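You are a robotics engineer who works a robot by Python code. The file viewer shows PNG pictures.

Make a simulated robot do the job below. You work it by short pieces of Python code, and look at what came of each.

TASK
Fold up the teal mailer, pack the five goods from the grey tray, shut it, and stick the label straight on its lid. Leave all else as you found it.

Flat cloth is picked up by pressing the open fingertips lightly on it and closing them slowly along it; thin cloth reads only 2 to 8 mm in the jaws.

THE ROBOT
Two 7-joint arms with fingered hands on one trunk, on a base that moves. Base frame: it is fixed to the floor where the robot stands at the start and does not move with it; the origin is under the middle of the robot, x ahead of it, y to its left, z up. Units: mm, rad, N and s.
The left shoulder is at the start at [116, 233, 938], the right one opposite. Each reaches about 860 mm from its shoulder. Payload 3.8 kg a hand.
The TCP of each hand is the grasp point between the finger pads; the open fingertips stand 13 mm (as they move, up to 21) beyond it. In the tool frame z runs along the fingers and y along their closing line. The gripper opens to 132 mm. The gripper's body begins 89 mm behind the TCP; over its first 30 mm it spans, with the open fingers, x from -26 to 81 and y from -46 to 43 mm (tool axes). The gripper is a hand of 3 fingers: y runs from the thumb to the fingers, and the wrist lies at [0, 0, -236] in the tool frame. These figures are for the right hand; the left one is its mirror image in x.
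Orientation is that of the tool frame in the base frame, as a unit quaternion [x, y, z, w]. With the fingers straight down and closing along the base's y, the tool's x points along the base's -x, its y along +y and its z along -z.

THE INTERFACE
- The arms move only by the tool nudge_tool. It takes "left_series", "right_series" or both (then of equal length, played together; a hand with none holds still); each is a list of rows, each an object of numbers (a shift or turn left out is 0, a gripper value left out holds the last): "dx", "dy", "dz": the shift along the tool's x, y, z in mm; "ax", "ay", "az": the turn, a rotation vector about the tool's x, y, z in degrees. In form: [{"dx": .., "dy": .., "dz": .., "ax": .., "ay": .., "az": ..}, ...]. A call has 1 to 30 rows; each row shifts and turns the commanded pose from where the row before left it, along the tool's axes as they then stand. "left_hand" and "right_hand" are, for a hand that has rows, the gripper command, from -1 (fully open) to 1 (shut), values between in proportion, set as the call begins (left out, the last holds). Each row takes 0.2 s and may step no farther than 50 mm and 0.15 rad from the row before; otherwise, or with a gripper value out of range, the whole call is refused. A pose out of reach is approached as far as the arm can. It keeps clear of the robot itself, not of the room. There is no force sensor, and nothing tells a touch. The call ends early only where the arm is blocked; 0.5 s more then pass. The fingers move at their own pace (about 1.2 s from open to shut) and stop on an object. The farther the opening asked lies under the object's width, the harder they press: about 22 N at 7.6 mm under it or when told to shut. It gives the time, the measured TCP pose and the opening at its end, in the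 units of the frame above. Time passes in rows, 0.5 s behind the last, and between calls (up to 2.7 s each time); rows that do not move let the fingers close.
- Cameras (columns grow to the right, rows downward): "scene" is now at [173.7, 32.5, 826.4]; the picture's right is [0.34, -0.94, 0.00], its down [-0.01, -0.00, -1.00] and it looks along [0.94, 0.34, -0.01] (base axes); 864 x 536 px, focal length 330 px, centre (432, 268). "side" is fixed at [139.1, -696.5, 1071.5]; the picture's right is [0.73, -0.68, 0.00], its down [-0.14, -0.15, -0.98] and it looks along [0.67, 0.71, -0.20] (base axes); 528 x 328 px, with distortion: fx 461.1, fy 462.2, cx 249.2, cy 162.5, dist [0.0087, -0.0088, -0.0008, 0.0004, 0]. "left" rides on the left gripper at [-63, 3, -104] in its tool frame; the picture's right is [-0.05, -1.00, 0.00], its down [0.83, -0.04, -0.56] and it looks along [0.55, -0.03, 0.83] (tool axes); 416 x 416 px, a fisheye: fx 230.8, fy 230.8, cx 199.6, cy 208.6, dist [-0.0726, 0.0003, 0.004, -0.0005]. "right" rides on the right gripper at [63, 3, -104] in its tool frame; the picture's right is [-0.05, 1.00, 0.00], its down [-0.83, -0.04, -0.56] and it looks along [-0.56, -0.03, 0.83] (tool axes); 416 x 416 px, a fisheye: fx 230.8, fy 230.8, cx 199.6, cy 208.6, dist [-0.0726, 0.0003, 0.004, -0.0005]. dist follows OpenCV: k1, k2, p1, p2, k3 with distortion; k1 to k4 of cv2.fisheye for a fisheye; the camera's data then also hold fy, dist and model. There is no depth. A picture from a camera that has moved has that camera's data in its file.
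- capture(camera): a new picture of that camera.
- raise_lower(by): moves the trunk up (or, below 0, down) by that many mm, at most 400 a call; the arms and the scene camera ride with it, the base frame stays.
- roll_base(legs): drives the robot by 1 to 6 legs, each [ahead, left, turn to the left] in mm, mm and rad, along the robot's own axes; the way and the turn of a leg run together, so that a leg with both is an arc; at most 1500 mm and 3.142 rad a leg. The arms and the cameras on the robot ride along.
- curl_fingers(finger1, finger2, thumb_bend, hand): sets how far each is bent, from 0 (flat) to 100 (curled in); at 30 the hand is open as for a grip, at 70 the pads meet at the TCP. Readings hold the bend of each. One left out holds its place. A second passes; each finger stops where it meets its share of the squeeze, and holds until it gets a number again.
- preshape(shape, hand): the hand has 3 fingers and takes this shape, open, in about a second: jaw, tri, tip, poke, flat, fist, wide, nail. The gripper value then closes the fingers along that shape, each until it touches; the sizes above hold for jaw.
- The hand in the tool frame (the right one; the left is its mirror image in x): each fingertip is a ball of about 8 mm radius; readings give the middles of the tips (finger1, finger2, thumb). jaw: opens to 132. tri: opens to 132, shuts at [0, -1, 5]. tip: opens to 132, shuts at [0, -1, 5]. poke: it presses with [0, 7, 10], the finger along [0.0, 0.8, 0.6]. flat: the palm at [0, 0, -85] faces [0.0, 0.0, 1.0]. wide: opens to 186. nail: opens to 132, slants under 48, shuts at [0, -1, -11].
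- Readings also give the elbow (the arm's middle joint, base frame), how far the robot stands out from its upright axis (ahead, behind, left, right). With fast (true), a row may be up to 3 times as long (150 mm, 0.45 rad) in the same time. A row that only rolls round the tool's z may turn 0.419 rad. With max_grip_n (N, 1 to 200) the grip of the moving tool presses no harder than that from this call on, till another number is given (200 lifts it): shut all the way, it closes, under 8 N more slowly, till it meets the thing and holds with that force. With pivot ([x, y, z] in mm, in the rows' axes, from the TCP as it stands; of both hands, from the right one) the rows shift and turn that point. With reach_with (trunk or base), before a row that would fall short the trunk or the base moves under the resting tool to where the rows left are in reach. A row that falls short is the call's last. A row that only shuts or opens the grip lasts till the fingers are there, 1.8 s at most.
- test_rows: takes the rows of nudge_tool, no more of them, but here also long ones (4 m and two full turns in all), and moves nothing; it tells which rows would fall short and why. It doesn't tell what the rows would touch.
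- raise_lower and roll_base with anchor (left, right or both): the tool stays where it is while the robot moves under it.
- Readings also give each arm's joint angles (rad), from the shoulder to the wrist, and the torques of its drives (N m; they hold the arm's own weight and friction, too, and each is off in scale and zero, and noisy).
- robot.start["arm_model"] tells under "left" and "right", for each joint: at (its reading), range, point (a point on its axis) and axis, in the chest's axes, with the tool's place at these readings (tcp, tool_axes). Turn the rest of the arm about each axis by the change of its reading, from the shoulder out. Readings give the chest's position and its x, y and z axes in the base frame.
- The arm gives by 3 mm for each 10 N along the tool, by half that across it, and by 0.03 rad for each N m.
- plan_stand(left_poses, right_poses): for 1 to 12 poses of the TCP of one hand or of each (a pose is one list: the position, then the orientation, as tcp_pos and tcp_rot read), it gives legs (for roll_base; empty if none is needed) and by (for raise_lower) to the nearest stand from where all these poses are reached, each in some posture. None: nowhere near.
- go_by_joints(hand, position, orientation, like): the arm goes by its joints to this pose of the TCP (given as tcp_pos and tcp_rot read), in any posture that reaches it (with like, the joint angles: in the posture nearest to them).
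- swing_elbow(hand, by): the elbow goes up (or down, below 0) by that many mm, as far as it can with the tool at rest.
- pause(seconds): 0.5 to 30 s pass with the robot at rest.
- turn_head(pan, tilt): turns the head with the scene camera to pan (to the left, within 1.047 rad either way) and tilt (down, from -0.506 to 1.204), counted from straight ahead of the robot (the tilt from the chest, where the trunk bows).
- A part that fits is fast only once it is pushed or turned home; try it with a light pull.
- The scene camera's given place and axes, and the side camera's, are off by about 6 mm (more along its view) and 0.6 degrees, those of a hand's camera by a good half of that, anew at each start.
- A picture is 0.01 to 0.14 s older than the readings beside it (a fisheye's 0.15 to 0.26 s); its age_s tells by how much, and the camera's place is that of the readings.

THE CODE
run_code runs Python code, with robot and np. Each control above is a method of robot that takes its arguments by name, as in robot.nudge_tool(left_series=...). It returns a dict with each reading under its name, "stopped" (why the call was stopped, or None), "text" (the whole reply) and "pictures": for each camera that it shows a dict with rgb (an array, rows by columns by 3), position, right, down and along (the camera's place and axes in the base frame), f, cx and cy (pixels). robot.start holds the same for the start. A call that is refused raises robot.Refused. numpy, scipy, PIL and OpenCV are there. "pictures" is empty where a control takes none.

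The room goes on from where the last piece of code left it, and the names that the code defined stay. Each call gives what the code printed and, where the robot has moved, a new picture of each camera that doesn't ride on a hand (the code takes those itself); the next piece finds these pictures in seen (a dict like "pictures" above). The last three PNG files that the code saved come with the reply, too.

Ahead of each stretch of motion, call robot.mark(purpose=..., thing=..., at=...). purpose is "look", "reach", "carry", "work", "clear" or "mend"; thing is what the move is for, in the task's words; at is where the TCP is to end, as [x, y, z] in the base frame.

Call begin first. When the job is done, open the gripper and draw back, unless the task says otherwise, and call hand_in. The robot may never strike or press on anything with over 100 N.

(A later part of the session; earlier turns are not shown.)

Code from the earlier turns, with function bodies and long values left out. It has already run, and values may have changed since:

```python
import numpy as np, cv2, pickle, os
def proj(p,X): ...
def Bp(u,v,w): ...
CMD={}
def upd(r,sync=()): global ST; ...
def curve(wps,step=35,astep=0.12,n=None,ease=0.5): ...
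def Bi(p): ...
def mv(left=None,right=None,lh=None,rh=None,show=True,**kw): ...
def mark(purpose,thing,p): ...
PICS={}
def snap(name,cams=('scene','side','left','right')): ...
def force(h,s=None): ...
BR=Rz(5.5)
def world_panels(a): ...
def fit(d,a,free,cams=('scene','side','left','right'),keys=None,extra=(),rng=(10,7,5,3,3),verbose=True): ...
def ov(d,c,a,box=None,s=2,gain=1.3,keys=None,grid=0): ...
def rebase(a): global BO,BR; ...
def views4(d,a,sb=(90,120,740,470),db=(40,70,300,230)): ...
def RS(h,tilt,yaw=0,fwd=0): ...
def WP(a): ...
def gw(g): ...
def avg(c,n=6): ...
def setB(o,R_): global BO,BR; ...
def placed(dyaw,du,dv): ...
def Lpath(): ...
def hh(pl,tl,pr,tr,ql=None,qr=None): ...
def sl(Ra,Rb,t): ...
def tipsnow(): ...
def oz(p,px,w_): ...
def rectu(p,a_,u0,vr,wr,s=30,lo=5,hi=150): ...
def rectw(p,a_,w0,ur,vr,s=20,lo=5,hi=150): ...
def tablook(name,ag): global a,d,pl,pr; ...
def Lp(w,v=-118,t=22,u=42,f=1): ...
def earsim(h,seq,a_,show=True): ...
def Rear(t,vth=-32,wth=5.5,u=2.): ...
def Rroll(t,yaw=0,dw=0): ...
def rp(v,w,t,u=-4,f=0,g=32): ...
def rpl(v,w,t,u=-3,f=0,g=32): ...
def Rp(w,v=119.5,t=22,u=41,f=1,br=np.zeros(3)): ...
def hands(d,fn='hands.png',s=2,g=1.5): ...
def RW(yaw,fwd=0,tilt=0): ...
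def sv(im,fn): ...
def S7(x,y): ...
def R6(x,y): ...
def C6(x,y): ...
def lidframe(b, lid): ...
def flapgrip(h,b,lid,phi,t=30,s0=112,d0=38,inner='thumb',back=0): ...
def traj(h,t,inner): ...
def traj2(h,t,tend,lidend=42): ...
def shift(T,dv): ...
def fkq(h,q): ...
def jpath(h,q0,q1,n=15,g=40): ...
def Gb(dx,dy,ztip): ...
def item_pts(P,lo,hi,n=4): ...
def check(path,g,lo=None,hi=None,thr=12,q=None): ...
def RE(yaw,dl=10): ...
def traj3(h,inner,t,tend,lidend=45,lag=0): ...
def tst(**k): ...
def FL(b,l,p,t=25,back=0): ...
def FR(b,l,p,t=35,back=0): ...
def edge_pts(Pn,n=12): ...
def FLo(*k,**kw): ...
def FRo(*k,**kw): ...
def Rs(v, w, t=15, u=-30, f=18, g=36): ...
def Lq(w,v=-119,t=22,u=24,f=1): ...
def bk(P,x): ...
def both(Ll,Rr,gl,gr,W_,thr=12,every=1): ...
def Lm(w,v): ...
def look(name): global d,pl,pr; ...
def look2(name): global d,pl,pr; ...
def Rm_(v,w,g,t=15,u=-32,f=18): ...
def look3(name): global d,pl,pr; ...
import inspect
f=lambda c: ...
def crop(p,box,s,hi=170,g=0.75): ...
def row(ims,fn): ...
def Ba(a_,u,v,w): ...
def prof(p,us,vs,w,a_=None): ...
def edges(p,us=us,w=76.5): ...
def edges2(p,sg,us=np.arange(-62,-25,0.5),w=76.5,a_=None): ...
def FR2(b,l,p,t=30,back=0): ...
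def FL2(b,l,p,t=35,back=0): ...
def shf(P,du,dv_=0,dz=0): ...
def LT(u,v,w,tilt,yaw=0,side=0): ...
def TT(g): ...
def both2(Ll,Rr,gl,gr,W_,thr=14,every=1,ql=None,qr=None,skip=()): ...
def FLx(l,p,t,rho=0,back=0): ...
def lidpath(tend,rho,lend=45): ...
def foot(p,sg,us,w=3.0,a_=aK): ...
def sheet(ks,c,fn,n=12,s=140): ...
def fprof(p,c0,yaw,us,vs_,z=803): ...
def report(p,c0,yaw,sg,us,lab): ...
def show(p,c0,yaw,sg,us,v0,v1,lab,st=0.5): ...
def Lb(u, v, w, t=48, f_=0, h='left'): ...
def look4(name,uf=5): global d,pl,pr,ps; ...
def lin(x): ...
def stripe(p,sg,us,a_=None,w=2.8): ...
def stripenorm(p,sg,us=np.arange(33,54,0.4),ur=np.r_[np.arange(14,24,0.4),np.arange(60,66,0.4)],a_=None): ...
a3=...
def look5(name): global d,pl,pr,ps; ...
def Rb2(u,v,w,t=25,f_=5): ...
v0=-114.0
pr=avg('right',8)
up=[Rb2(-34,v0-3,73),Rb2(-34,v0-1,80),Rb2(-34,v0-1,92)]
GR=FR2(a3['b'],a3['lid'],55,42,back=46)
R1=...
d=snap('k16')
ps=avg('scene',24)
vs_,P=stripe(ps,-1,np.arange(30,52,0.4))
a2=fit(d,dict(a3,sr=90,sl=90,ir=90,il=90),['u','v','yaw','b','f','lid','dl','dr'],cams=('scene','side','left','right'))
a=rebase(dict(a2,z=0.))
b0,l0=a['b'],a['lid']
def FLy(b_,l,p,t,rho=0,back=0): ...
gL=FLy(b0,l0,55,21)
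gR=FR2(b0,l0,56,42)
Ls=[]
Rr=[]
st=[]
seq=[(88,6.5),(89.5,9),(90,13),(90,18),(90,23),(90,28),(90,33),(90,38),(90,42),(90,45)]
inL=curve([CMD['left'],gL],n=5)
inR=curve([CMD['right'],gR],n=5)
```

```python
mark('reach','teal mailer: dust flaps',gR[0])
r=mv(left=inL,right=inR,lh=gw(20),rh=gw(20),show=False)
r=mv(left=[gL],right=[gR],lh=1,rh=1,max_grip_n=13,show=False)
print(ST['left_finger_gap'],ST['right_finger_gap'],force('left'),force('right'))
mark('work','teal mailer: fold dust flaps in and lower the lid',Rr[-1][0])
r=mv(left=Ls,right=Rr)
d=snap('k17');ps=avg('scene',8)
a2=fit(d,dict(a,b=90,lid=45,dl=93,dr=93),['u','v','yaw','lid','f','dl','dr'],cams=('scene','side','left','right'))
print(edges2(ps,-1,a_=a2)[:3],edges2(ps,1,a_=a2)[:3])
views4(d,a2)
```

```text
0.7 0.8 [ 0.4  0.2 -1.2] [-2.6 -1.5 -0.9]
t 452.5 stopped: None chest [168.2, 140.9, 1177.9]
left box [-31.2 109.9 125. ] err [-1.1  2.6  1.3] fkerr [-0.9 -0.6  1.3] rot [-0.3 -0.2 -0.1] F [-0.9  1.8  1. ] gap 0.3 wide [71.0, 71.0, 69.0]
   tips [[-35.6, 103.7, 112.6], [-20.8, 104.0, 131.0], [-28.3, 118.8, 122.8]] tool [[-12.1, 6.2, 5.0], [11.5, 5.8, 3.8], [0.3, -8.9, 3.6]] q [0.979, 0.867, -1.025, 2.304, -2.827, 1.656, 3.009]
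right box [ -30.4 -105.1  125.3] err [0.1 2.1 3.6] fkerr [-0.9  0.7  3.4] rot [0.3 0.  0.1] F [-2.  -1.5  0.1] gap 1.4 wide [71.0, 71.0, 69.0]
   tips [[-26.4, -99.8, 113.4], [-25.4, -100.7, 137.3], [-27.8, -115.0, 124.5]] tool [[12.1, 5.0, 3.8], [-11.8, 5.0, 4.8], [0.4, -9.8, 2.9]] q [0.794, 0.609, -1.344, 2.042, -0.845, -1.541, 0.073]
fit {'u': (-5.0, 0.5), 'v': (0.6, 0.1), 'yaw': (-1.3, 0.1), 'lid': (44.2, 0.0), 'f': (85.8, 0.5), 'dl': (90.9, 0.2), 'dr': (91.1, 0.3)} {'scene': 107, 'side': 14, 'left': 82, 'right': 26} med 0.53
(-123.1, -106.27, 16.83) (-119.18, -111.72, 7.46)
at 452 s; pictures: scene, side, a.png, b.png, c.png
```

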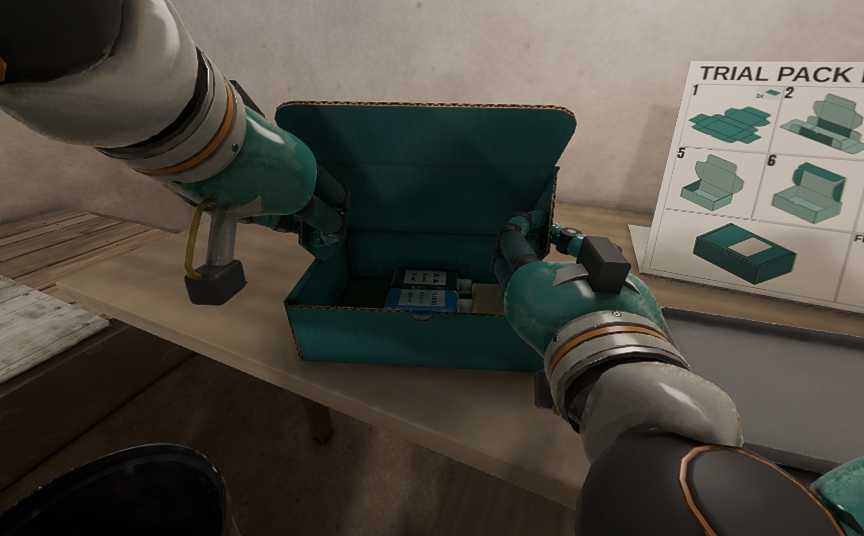

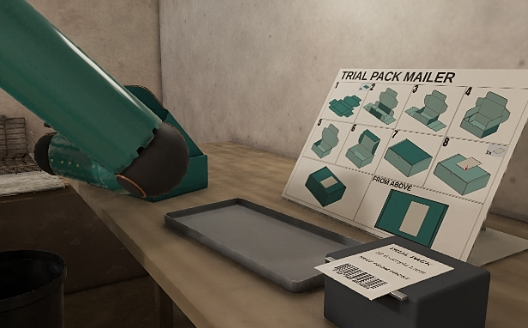

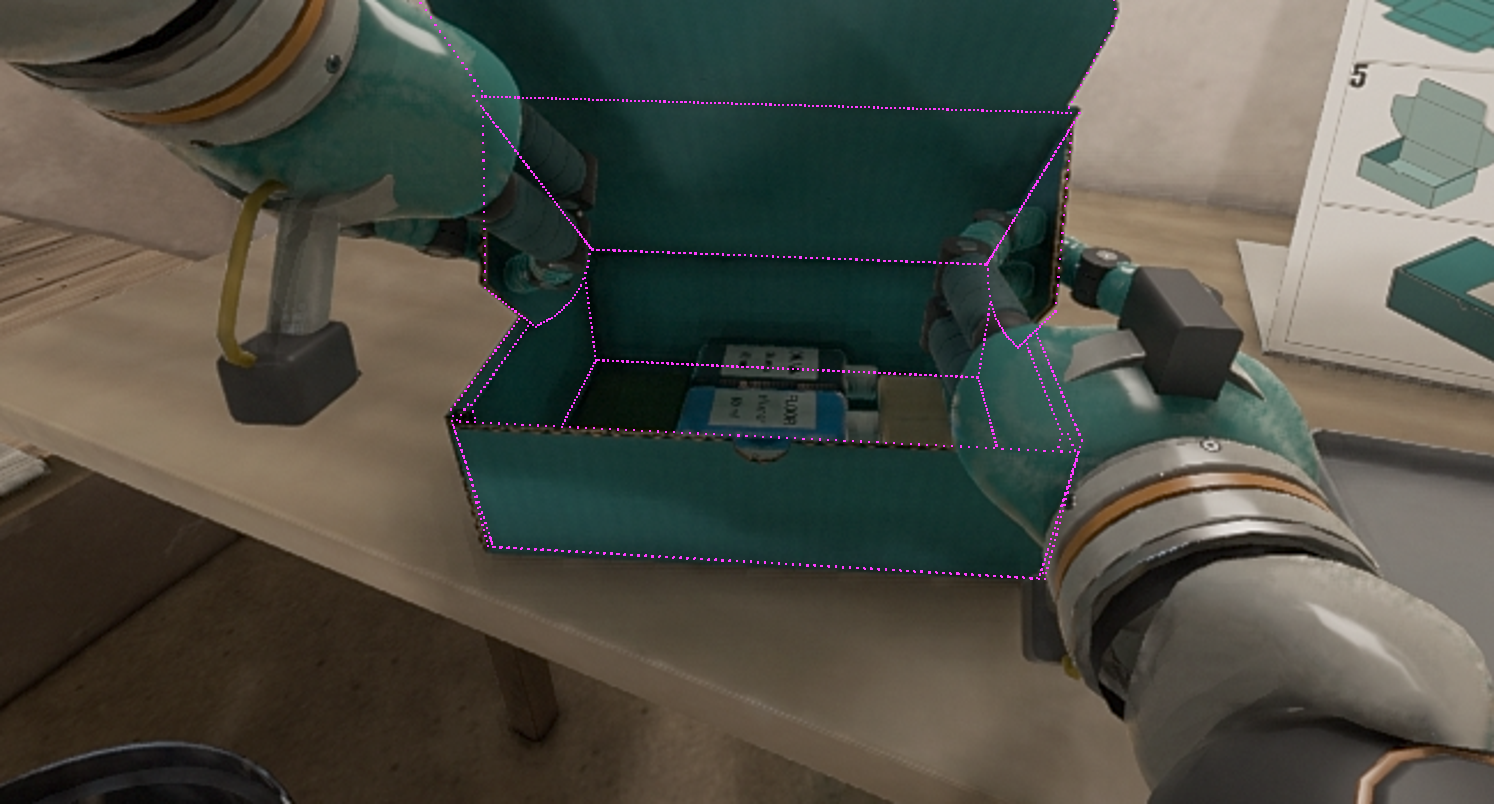

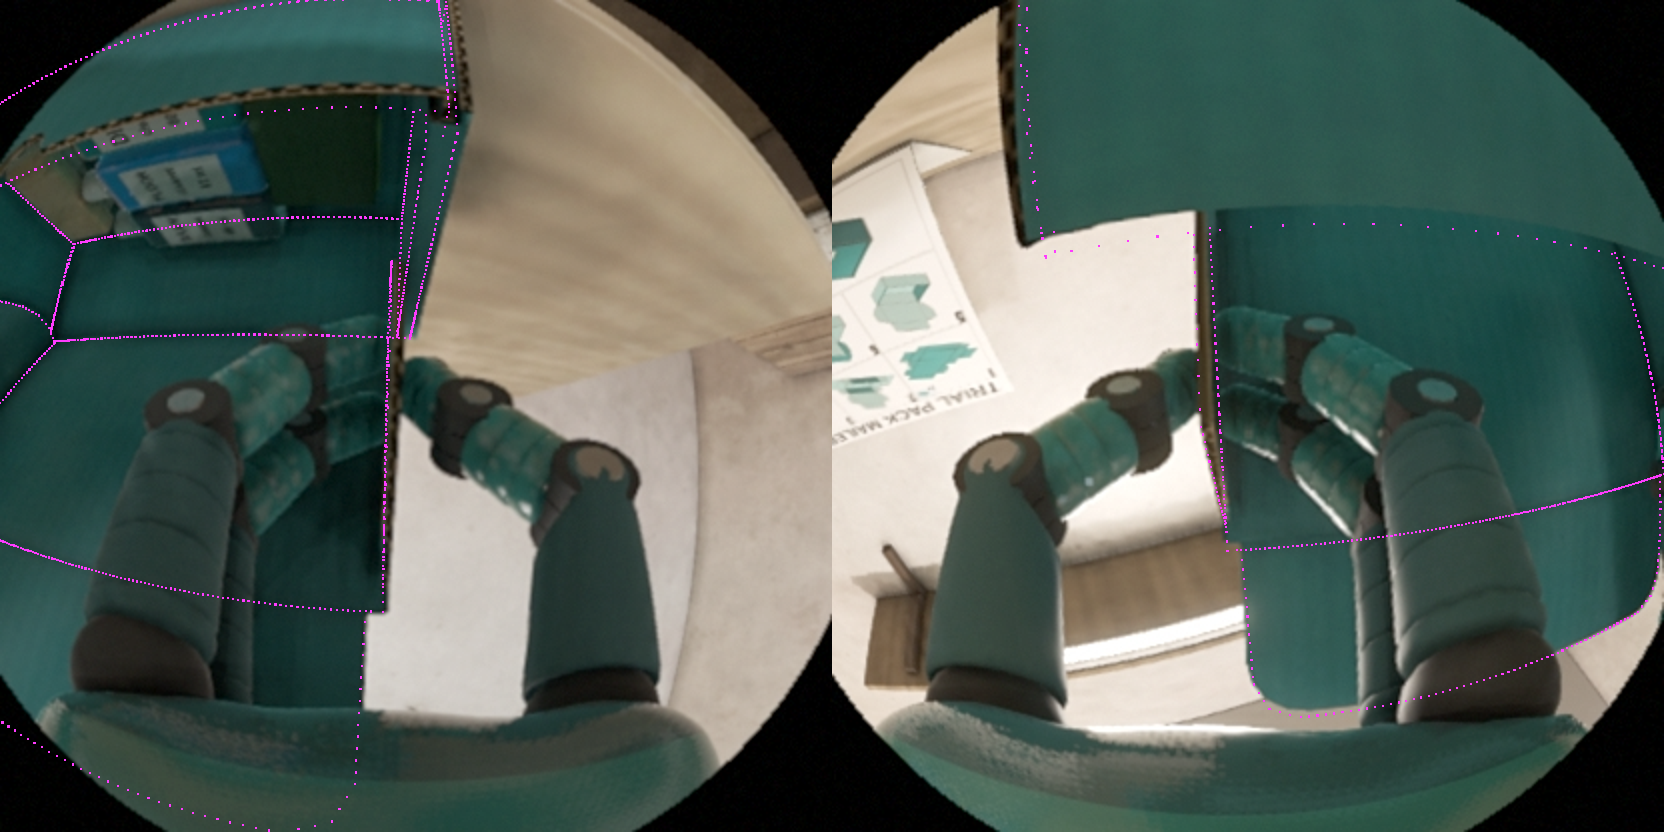

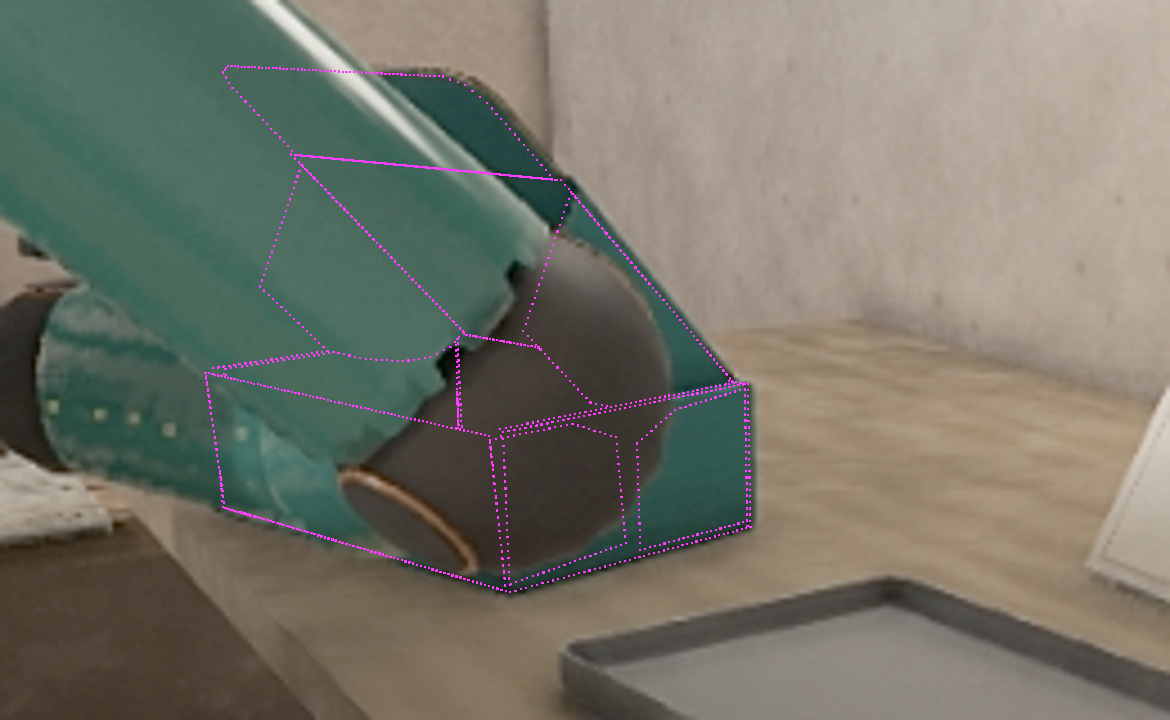

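```python
a=rebase(dict(a2,z=0.));W=WP(a)
SUP=[((14,3,5),7),((-14,3,5),7),((16.5,3,13.3),0),((-16.5,3,13.3),0),((0,0,1),7.5)]
def touch(Rm,P,nrm,gap=0,ref=(0,3,8)):
    """pose whose shut tips touch the plane through P (box coords) with outer normal nrm; the tips' middle lies over P"""
    n=BR@np.array(nrm,float);c=Rm@np.array(ref,float)
    h=max(-(Rm@np.array(p_,float)-c)@n+r_ for p_,r_ in SUP)
    return (Bp(*P)+n*(h+gap)-c,Rm)
def tuckpt(al,ph,l,v,H=(76,74.4)):
    A_=np.radians(al);T_=np.radians(al-ph)
    dirv=np.array([-np.cos(T_),0,np.sin(T_)]);nrm=np.array([np.sin(T_),0,np.cos(T_)])
    C=np.array([H[0]-151*np.cos(A_),v,H[1]+151*np.sin(A_)])
    return C+l*dirv+1.4*nrm,nrm
def LTk(al,ph,l,gap=0,v=28,t=25,f_=10):
    P,n=tuckpt(al,ph,l,v);return touch(RS('left',t,0,f_),P,n,gap)
al0=90-a['lid']
L0=CMD['left']
La=bk(L0,34)
Lb1=(La[0]+BR@np.array([-4,48,6.]),sl(L0[1],RS('left',25,0,10),0.25))
T0=LTk(al0,0,42,14)
Lb2=(Bp(-66,178,205),sl(L0[1],T0[1],0.7));Lb3=(Bp(-55,120,252),T0[1])
out1=[L0]+curve([L0,La],n=3)
out2=curve([La,Lb1,Lb2,Lb3,T0],step=30,astep=0.11)
push=[LTk(al0,0,42,5),LTk(al0,3,42),LTk(al0,10,42),LTk(al0,19,43),LTk(al0,28,44),LTk(al0,37,45),LTk(al0,46,47),LTk(al0,55,51),LTk(al0,63,55),LTk(al0,69,57),LTk(al0,72,58)]
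phs=[0,3,10,19,28,37,46,55,63,69,72]
Rh=[CMD['right']]
q1,q2=both2(out1,Rh*len(out1),20,2,W,skip=('dr',));print()
q1,q2=both2(out2,Rh*len(out2),lambda i:max(0,20-10*i),2,W,ql=q1,skip=('dr',));print()
both2(push,Rh*len(push),0,2,lambda i:WP(dict(a,tuck=phs[i])),ql=q1,skip=('dr',))
print(tst(left=out1+out2+push))
```

```text
BO [678.26 223.02 800.2 ] yaw 6.32
0 [-28. 106. 124.] {'tuck': (8.9, 'body12'), 'dl': (6.8, 'th.14')} [-2.83  1.66  3.  ] 0.0 | [ -23. -108.  122.] {} [-0.85 -1.54  0.08] 0.0 hh 99.2
1 [-35. 106. 130.] {'dl': (6.6, 'th.14')} [-2.82  1.7   3.  ] 0.0 | [ -23. -108.  122.] {} [-0.85 -1.54  0.08] 0.0 hh 100.1
2 [-45. 106. 140.] {'dl': (6.4, 'th.14')} [-2.81  1.74  3.  ] 0.0 | [ -23. -108.  122.] {} [-0.85 -1.54  0.08] 0.0 hh 102.7
3 [-53. 106. 146.] {'dl': (8.7, 'th.14')} [-2.8   1.78  3.  ] 0.0 | [ -23. -108.  122.] {} [-0.85 -1.54  0.08] 0.0 hh 105.4

0 [-54. 121. 147.] {'dl': (-1.2, 'f1.14')} [-2.71  1.71  2.98] 0.0 | [ -23. -108.  122.] {} [-0.85 -1.54  0.08] 0.0 hh 121.6
1 [-55. 138. 149.] {'dl': (8.0, 'f1.14')} [-2.59  1.62  2.95] 0.0 | [ -23. -108.  122.] {} [-0.85 -1.54  0.08] 0.0 hh 142.8
2 [-57. 153. 152.] {'tuck': (13.6, 'f1.4')} [-2.45  1.53  2.91] 0.0 | [ -23. -108.  122.] {} [-0.85 -1.54  0.08] 0.0 hh 162.0
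3 [-59. 162. 159.] {} [-2.28  1.45  2.86] 0.0 | [ -23. -108.  122.] {} [-0.85 -1.54  0.08] 0.0 hh 176.4
4 [-63. 171. 173.] {} [-2.09  1.4   2.78] 0.0 | [ -23. -108.  122.] {} [-0.85 -1.54  0.08] 0.0 hh 192.8
5 [-65. 176. 191.] {} [-1.89  1.38  2.69] 0.0 | [ -23. -108.  122.] {} [-0.85 -1.54  0.08] 0.0 hh 209.4
6 [-66. 177. 209.] {} [-1.72  1.4   2.62] 0.0 | [ -23. -108.  122.] {} [-0.85 -1.54  0.08] 0.0 hh 221.5
7 [-63. 160. 231.] {} [-1.61  1.47  2.6 ] 0.0 | [ -23. -108.  122.] {} [-0.85 -1.54  0.08] 0.0 hh 213.4
8 [-58. 133. 249.] {} [-1.54  1.53  2.61] 0.0 | [ -23. -108.  122.] {} [-0.85 -1.54  0.08] 0.0 hh 197.6
9 [-53. 109. 252.] {'tuck': (13.4, 'f2.14')} [-1.53  1.55  2.64] 0.0 | [ -23. -108.  122.] {} [-0.85 -1.54  0.08] 0.0 hh 179.7
10 [-48.  87. 251.] {'tuck': (13.7, 'f2.14')} [-1.56  1.55  2.67] 0.0 | [ -23. -108.  122.] {} [-0.85 -1.54  0.08] 0.0 hh 161.6
11 [-44.  67. 249.] {} [-1.6   1.55  2.7 ] 0.0 | [ -23. -108.  122.] {} [-0.85 -1.54  0.08] 0.0 hh 144.7
12 [-40.  49. 246.] {} [-1.63  1.54  2.73] 0.0 | [ -23. -108.  122.] {} [-0.85 -1.54  0.08] 0.0 hh 129.5
13 [-36.  34. 241.] {} [-1.65  1.54  2.74] 0.0 | [ -23. -108.  122.] {} [-0.85 -1.54  0.08] 0.0 hh 117.1

0 [-43.  34. 235.] {'tuck': (6.3, 'f2.14')} [-1.66  1.53  2.76] 0.0 | [ -23. -108.  122.] {} [-0.85 -1.54  0.08] 0.0 hh 111.8
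1 [-49.  34. 230.] {'tuck': (1.3, 'f2.14')} [-1.67  1.52  2.77] 0.0 | [ -23. -108.  122.] {} [-0.85 -1.54  0.08] 0.0 hh 108.0
2 [-55.  34. 227.] {'tuck': (1.4, 'f2.14')} [-1.68  1.52  2.79] 0.0 | [ -23. -108.  122.] {} [-0.85 -1.54  0.08] 0.0 hh 105.3
3 [-62.  34. 222.] {'tuck': (1.9, 'f2.14')} [-1.68  1.51  2.8 ] 0.0 | [ -23. -108.  122.] {} [-0.85 -1.54  0.08] 0.0 hh 102.1
4 [-68.  34. 215.] {'tuck': (1.8, 'th.14')} [-1.7   1.5   2.82] 0.0 | [ -23. -108.  122.] {} [-0.85 -1.54  0.08] 0.0 hh 98.3
5 [-73.  34. 207.] {'tuck': (-0.3, 'th.14')} [-1.71  1.49  2.82] 0.0 | [ -23. -108.  122.] {} [-0.85 -1.54  0.08] 0.0 hh 93.9
6 [-77.  34. 197.] {'tuck': (-2.7, 'th.14')} [-1.73  1.48  2.83] 0.0 | [ -23. -108.  122.] {} [-0.85 -1.54  0.08] 0.0 hh 89.0
7 [-82.  34. 187.] {'tuck': (-5.1, 'th.14')} [-1.75  1.47  2.84] 0.0 | [ -23. -108.  122.] {} [-0.85 -1.54  0.08] 0.0 hh 83.3
8 [-85.  34. 180.] {'tuck': (-3.3, 'th.14')} [-1.77  1.46  2.84] 0.0 | [ -23. -108.  122.] {} [-0.85 -1.54  0.08] 0.0 hh 80.4
9 [-87.  34. 175.] {'tuck': (-1.6, 'th.14')} [-1.78  1.45  2.84] 0.0 | [ -23. -108.  122.] {'tuck': (9.9, 'f2.2')} [-0.85 -1.54  0.08] 0.0 hh 78.3
10 [-87.  34. 173.] {'tuck': (-0.8, 'th.14')} [-1.79  1.45  2.84] 0.0 | [ -23. -108.  122.] {'tuck': (6.7, 'f2.2')} [-0.85 -1.54  0.08] 0.0 hh 77.2
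every row is in reach
at 452 s; pictures: scene, side
```

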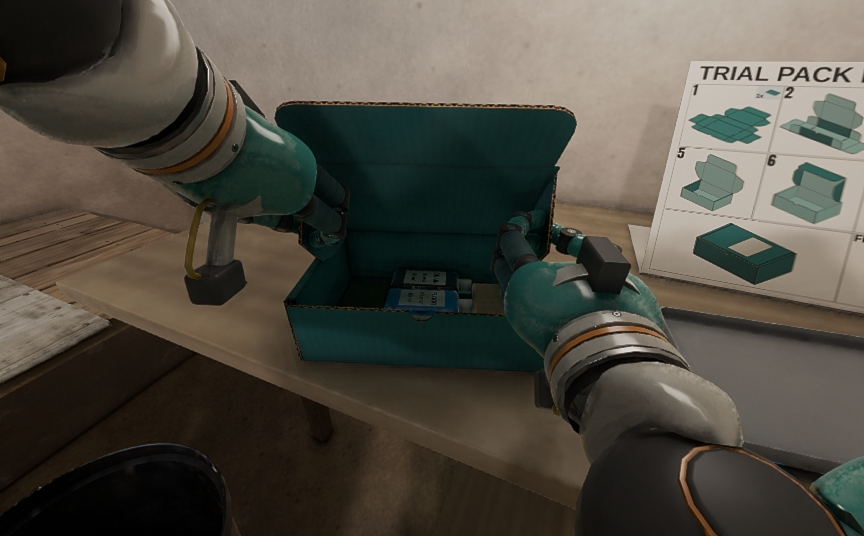

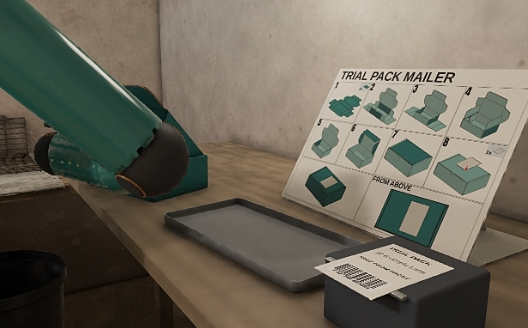

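```python
La=bk(L0,46)
Lb1=(La[0]+BR@np.array([-3,48,6.]),sl(L0[1],RS('left',25,0,10),0.25))
T0=LTk(al0,0,42,16)
Lb2=(Bp(-70,178,212),sl(L0[1],T0[1],0.7));Lb3=(Bp(-55,120,257),T0[1])
out1=[L0]+curve([L0,La],n=3)
out2=curve([La,Lb1,Lb2,Lb3,T0],step=32,astep=0.12)
q1,q2=both2(out2[:4],Rh*4,lambda i:max(0,20-10*i),2,W,ql=np.array([0.98,0.87,-1.02,2.35,-2.8,1.8,3.0]),skip=('dr',))
t_=tst(left=out1+out2);print(t_)
if t_.startswith('every'):
    mark('reach','teal mailer: tuck flap',T0[0])
    r=mv(left=out1,right=Rh*len(out1),lh=gw(18),max_grip_n=200,show=False)
    r=mv(left=out2,lh=1)
    d=snap('k18')
    a2=fit(d,dict(a,dl=88,tuck=0),['u','v','yaw','lid','tuck','dl'],cams=('scene','side','left','right'))
    views4(d,a2)
```

```text
0 [-63. 122. 155.] {'dl': (8.2, 'f1.14')} [-2.68  1.74  3.  ] 0.0 | [ -23. -108.  122.] {} [-0.85 -1.54  0.08] 0.0 hh 127.1
1 [-64. 141. 157.] {} [-2.55  1.63  2.97] 0.0 | [ -23. -108.  122.] {} [-0.85 -1.54  0.08] 0.0 hh 149.8
2 [-65. 155. 161.] {} [-2.38  1.53  2.92] 0.0 | [ -23. -108.  122.] {} [-0.85 -1.54  0.08] 0.0 hh 168.9
3 [-67. 165. 171.] {} [-2.19  1.45  2.85] 0.0 | [ -23. -108.  122.] {} [-0.85 -1.54  0.08] 0.0 hh 185.5
every row is in reach
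t 457.6 stopped: None chest [169.8, 141.6, 1178.2]
left box [-35.6  35.2 244.5] err [-0.8  1.1  1.8] fkerr [0.4 1.  1.8] rot [-0.   0.1 -0.1] F [-0.1  0.2 -0.3] gap 0.0 wide [73.0, 73.0, 72.0]
   tips [[-47.0, 33.0, 239.4], [-23.0, 32.0, 242.9], [-35.1, 36.0, 241.1]] tool [[-12.1, 0.7, 3.7], [12.2, 1.3, 4.7], [-0.1, -2.2, 2.8]] q [1.225, 0.81, -0.578, 1.89, -1.696, 1.621, 2.731]
right box [ -22.4 -105.5  124. ] err [0.8 2.8 2.3] fkerr [0.9 1.2 2.5] rot [-0.1  0.3  0.2] F [-3.4 -0.1 -0.9] gap 1.3 wide [72.0, 71.0, 69.0]
   tips [[-18.6, -100.2, 112.0], [-17.5, -100.9, 135.9], [-20.2, -114.7, 124.4]] tool [[12.1, 5.0, 3.8], [-11.8, 5.0, 4.8], [-0.7, -9.2, 2.3]] q [0.796, 0.609, -1.342, 2.042, -0.84, -1.541, 0.07]
fit {'u': (2.4, 0.2), 'v': (0.3, 0.2), 'yaw': (0.7, 0.2), 'lid': (44.3, 0.3), 'tuck': (2.7, 0.8), 'dl': (90.2, 0.5)} {'scene': 127, 'side': 14, 'left': 107, 'right': 26} med 0.7
at 458 s; pictures: scene, side, a.png, b.png, c.png
```

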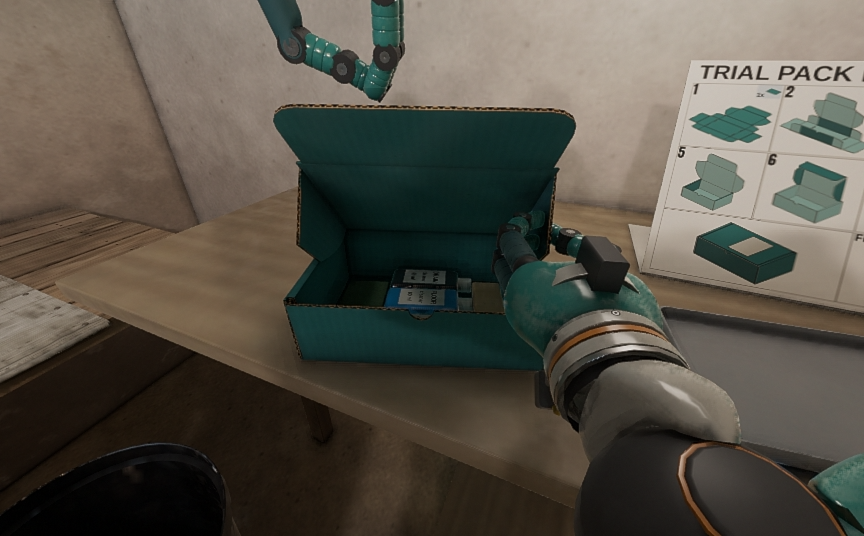

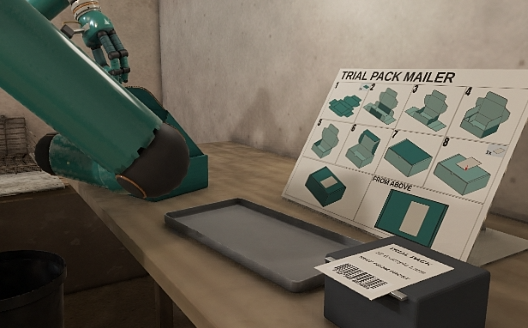

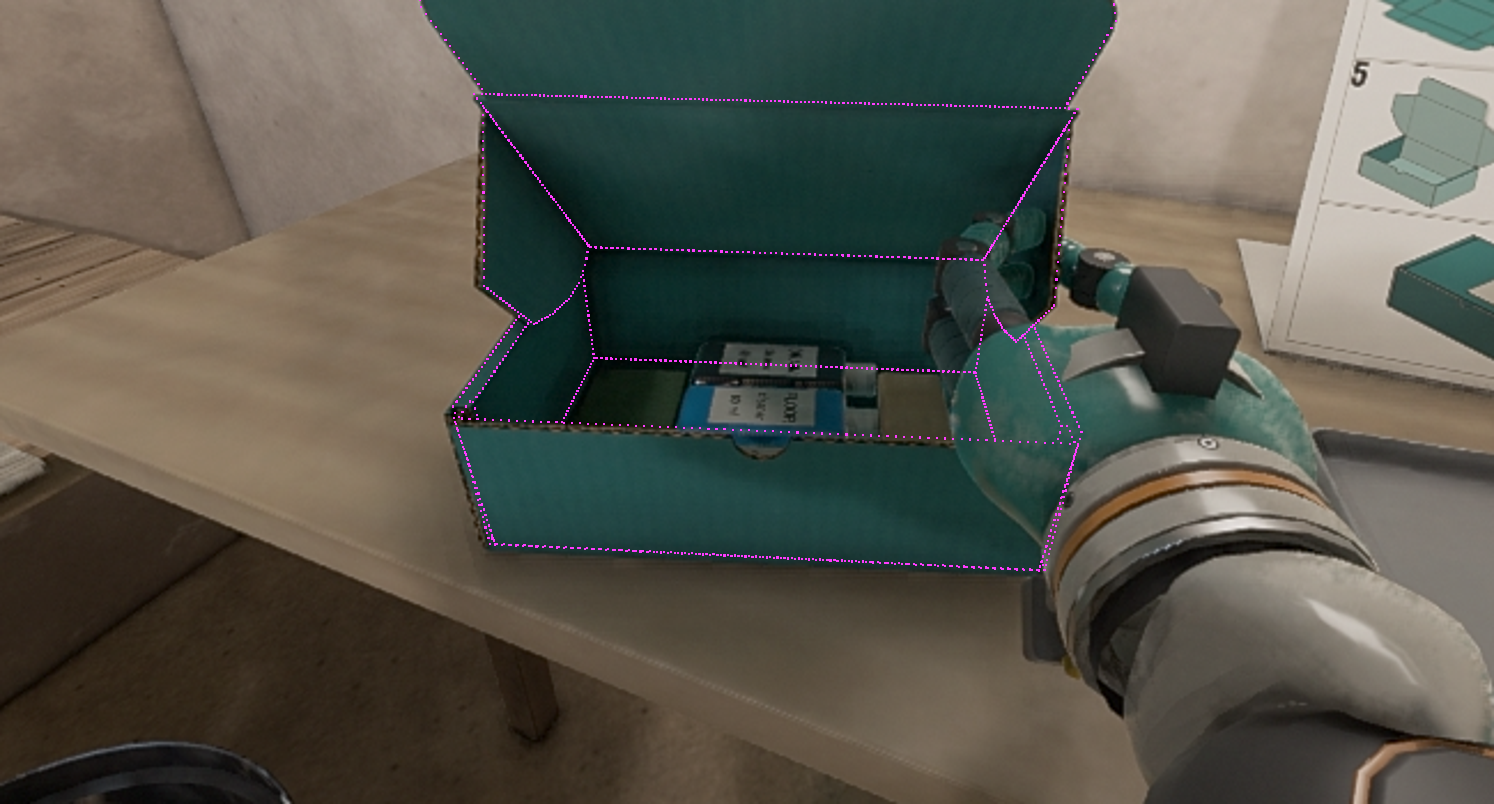

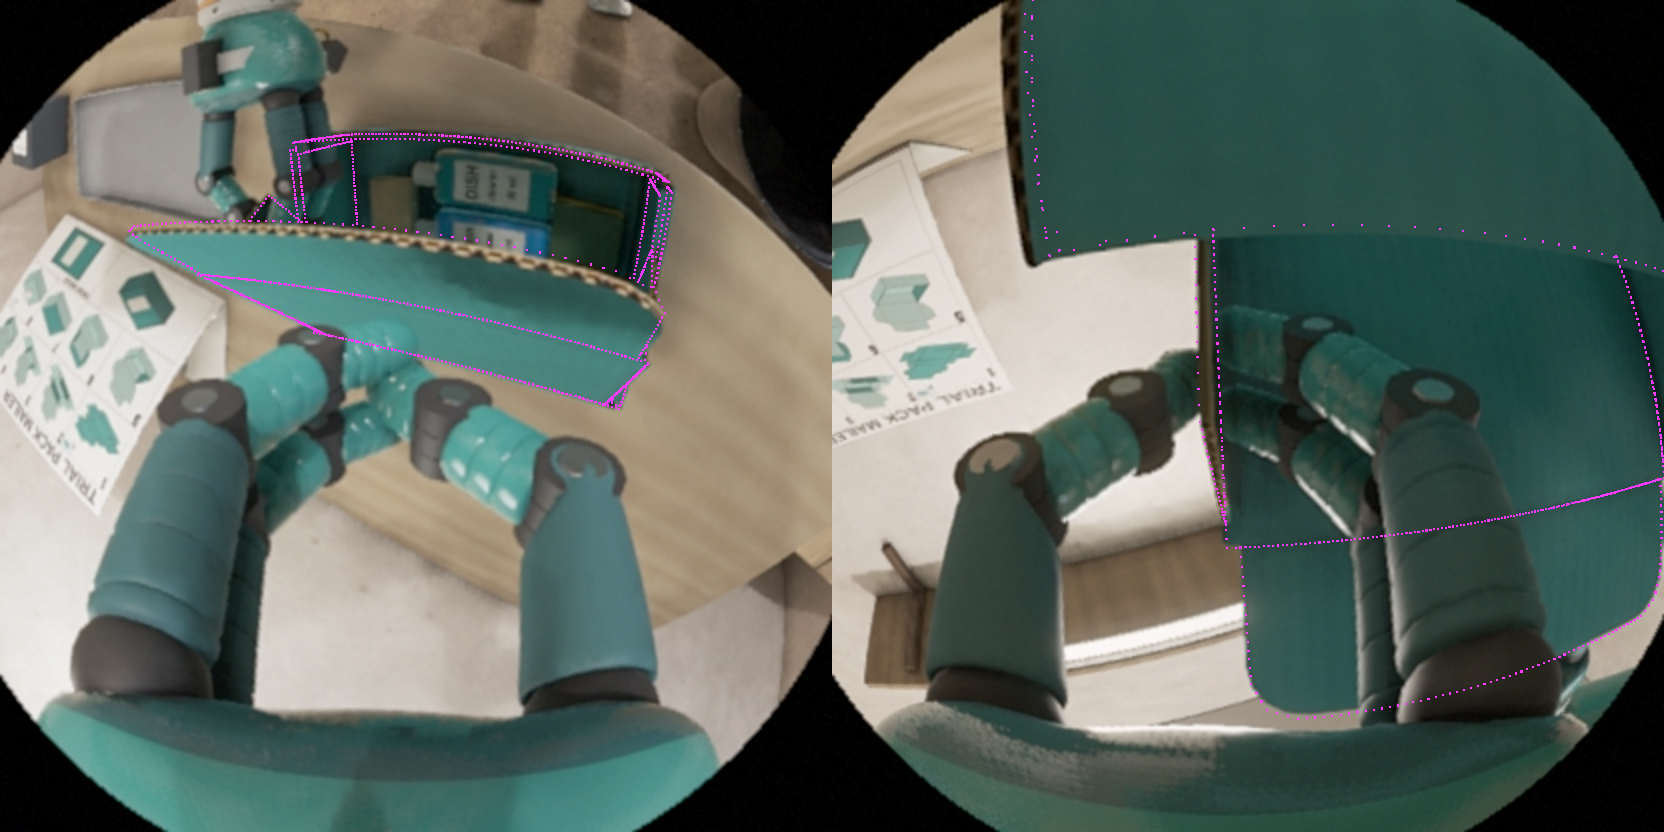

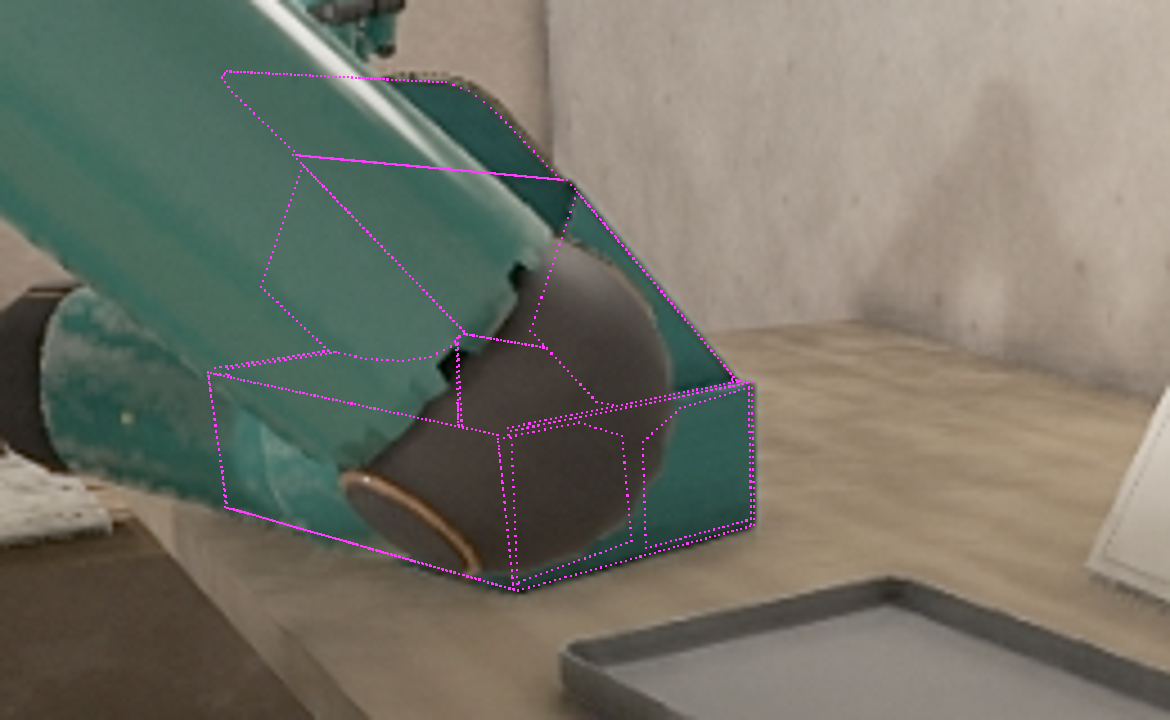

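```python
def LTk(al,ph,l,gap=0,v=28,t=25,f_=10,H=(77.5,74.4)):
    P,n=tuckpt(al,ph,l,v,H);return touch(RS('left',t,0,f_),P,n,gap)
al0=45.6
push=[LTk(al0,0,42,6),LTk(al0,3,42),LTk(al0,10,42),LTk(al0,19,43),LTk(al0,28,44),LTk(al0,37,45),LTk(al0,46,47),LTk(al0,55,51),LTk(al0,63,55),LTk(al0,69,57),LTk(al0,72,57)]
mark('work','teal mailer: fold the tuck flap',push[-1][0])
r=mv(left=push)
d=snap('k19')
a2=fit(d,dict(a2,tuck=66,lid=46),['u','v','yaw','lid','tuck'],cams=('scene','side','left','right'))
views4(d,a2)
```

```text
t 460.1 stopped: None chest [169.8, 141.7, 1178.2]
left box [-84.5  34.5 175.3] err [0.5 0.4 2.9] fkerr [ 0.5 -0.2  4.1] rot [-0.3  0.1 -0.1] F [-1.8 -0.1  7.9] gap 0.0 wide [73.0, 73.0, 72.0]
   tips [[-96.3, 33.1, 171.3], [-71.8, 31.3, 173.8], [-84.0, 35.3, 171.9]] tool [[-12.3, 0.5, 2.3], [12.2, 1.3, 4.7], [-0.1, -2.2, 2.8]] q [1.04, 0.836, -0.625, 2.107, -1.815, 1.532, 2.817]
right box [ -23.  -106.6  121.2] err [ 0.1  1.7 -0.5] fkerr [1.1 1.3 0.6] rot [-0.1  0.   0.1] F [-0.6  1.7 -8.1] gap 1.1 wide [72.0, 72.0, 69.0]
   tips [[-19.3, -102.0, 109.0], [-18.4, -102.7, 133.7], [-19.0, -117.1, 121.2]] tool [[12.3, 4.3, 3.7], [-12.4, 4.3, 4.6], [-0.3, -10.4, 4.1]] q [0.794, 0.607, -1.344, 2.035, -0.845, -1.539, 0.073]
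fit {'u': (1.5, 0.5), 'v': (-2.3, 0.2), 'yaw': (-0.7, 0.2), 'lid': (44.5, 0.4), 'tuck': (68.5, 1.8)} {'scene': 47, 'side': 2, 'left': 27, 'right': 14} med 0.82
at 460 s; pictures: scene, side, a.png, b.png, c.png
```

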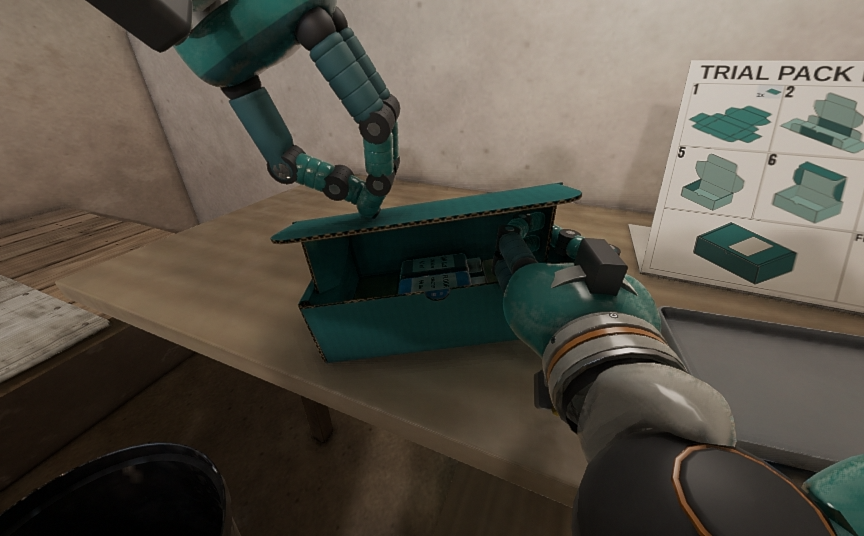

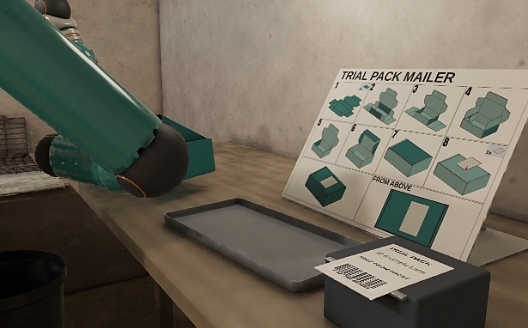

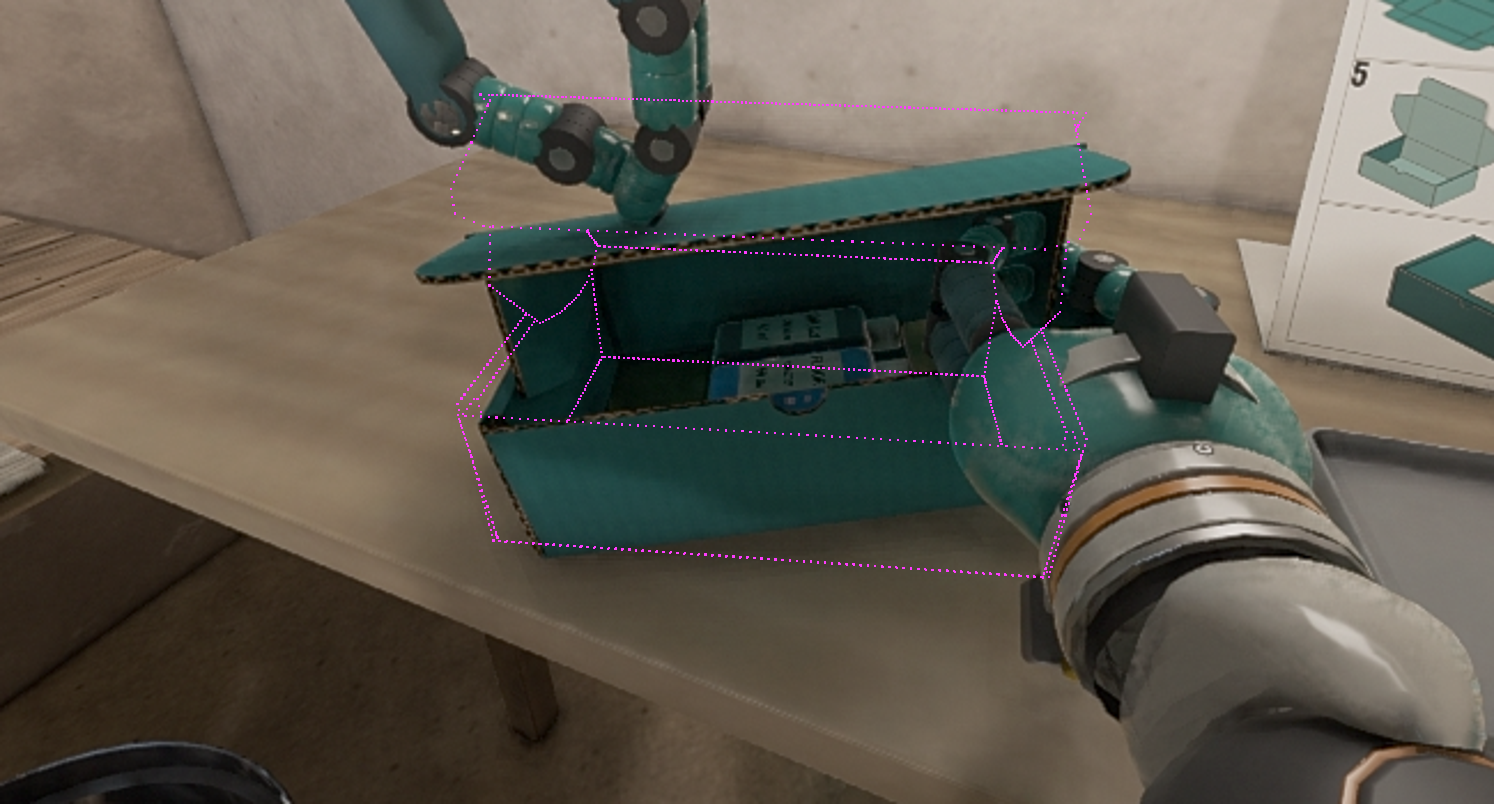

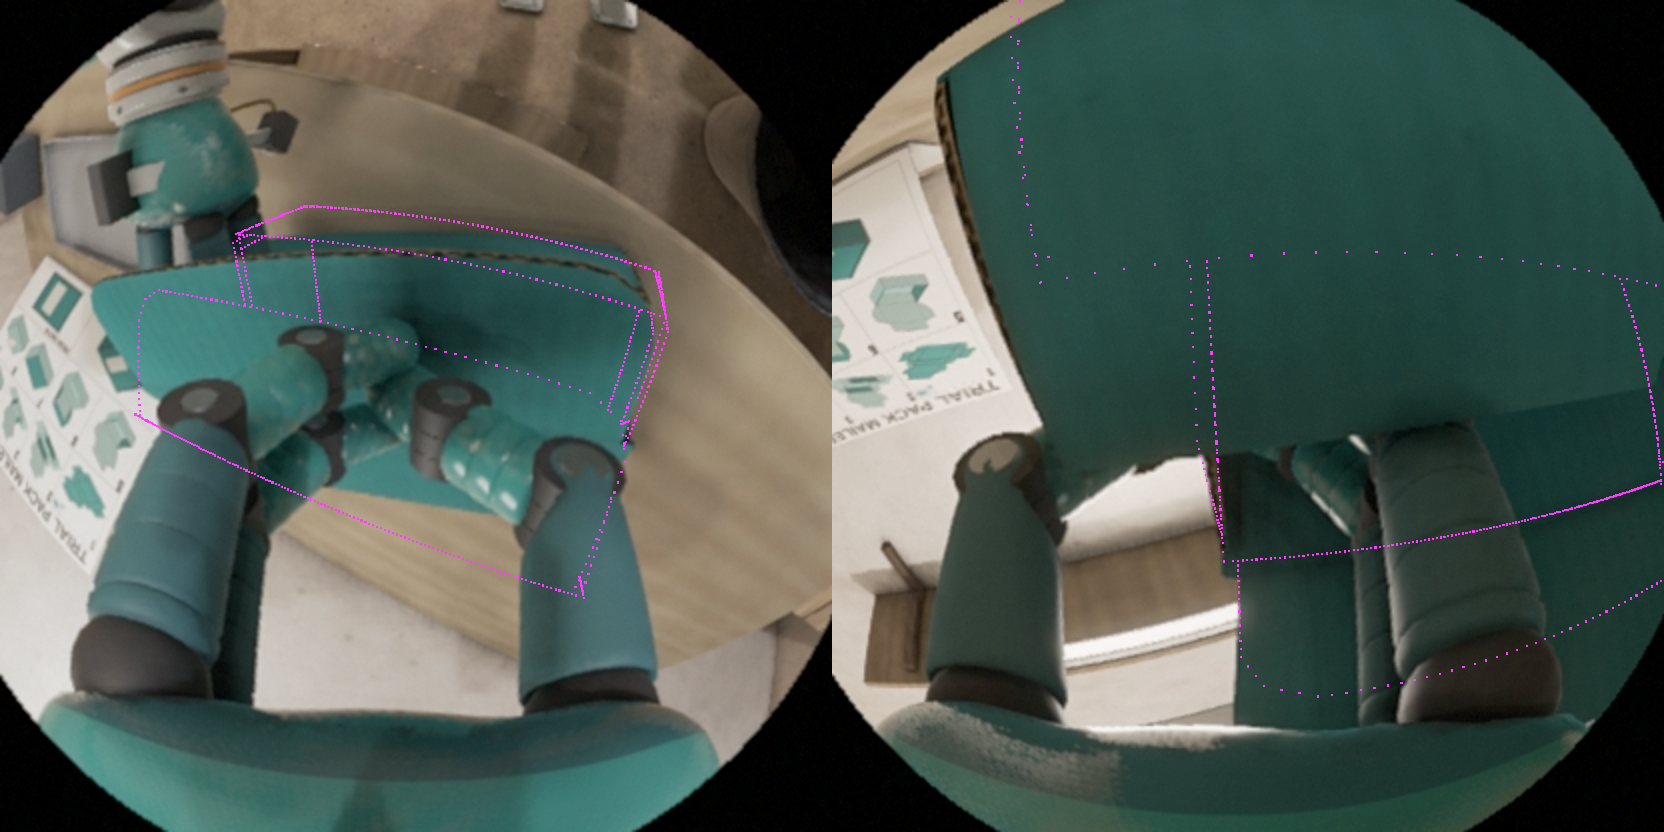

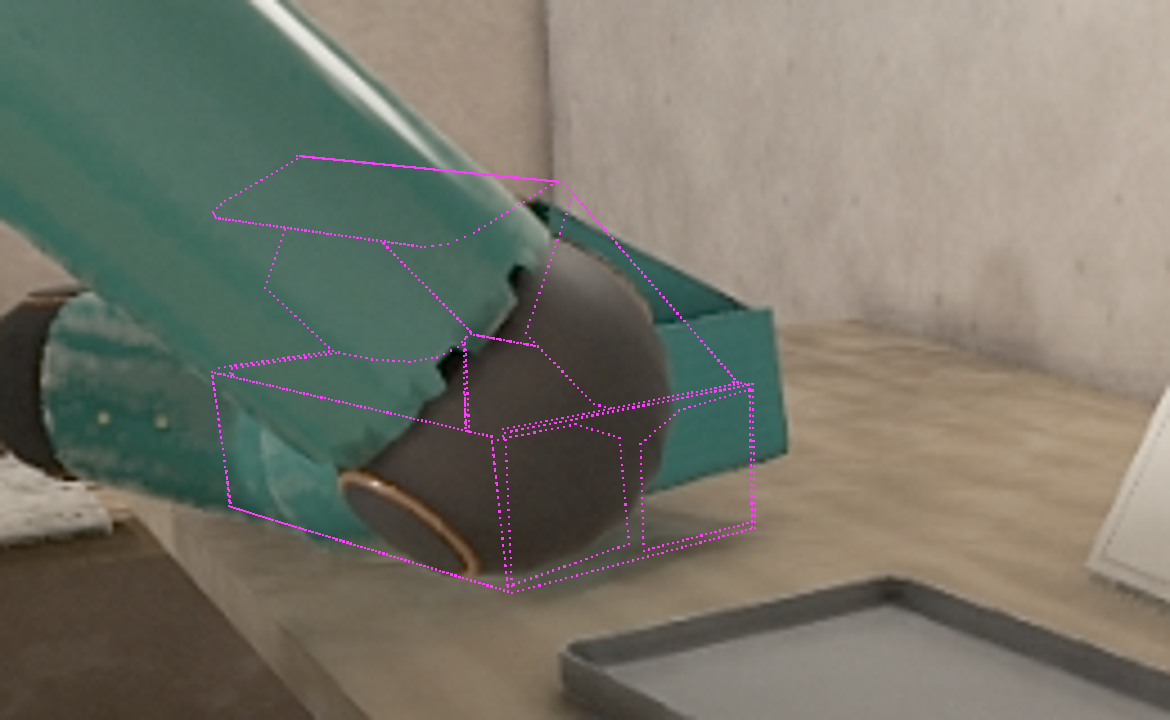

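```python
d=PICS['k19']
best=None
for rl in (-9,9):
    for pt in (-3,3):
        a4=dict(a2,roll=rl,pitch=pt,z=20,v=-16,u=5,yaw=0,lid=62,tuck=38)
        X=world_panels(a4)
        print(rl,pt,[Bi(x).round(0).tolist() for x in X['or'][[0,3]]],[Bi(x).round(0).tolist() for x in X['ol'][[0,3]]])
```

```text
-9 -3 [[-71.0, -135.0, 36.0], [81.0, -134.0, 44.0]] [[-71.0, 102.0, -2.0], [81.0, 103.0, 6.0]]
-9 3 [[-71.0, -134.0, 44.0], [81.0, -135.0, 36.0]] [[-71.0, 103.0, 6.0], [81.0, 102.0, -2.0]]
9 -3 [[-71.0, -134.0, -2.0], [81.0, -135.0, 6.0]] [[-71.0, 103.0, 36.0], [81.0, 102.0, 44.0]]
9 3 [[-71.0, -135.0, 6.0], [81.0, -134.0, -2.0]] [[-71.0, 102.0, 44.0], [81.0, 103.0, 36.0]]
at 460 s; pictures: none, as the robot has not moved
```

```python
from scipy.optimize import least_squares
X0=world_panels(dict(a2,roll=0,pitch=0,z=0,u=0,v=0,yaw=0,lid=45,tuck=0))
for k in ('f','or','lid','tuck','dl'): print(k,[Bi(x).round(0).tolist() for x in X0[k]])
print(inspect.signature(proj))
```

```text
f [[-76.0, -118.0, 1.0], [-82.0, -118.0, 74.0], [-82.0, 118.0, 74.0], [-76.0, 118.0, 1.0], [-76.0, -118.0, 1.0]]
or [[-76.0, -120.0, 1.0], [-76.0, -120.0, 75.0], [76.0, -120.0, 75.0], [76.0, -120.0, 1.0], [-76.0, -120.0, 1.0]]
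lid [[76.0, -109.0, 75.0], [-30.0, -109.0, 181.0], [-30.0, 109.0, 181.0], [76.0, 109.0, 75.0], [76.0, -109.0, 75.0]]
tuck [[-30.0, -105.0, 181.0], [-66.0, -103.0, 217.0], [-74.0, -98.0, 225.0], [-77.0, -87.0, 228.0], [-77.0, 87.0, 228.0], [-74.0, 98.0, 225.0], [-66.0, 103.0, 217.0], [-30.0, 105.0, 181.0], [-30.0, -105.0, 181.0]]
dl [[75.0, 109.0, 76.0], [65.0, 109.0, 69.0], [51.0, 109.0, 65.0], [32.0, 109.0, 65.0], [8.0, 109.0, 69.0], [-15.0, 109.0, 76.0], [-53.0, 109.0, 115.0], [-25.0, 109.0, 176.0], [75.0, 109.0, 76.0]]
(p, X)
at 460 s; pictures: none, as the robot has not moved
```

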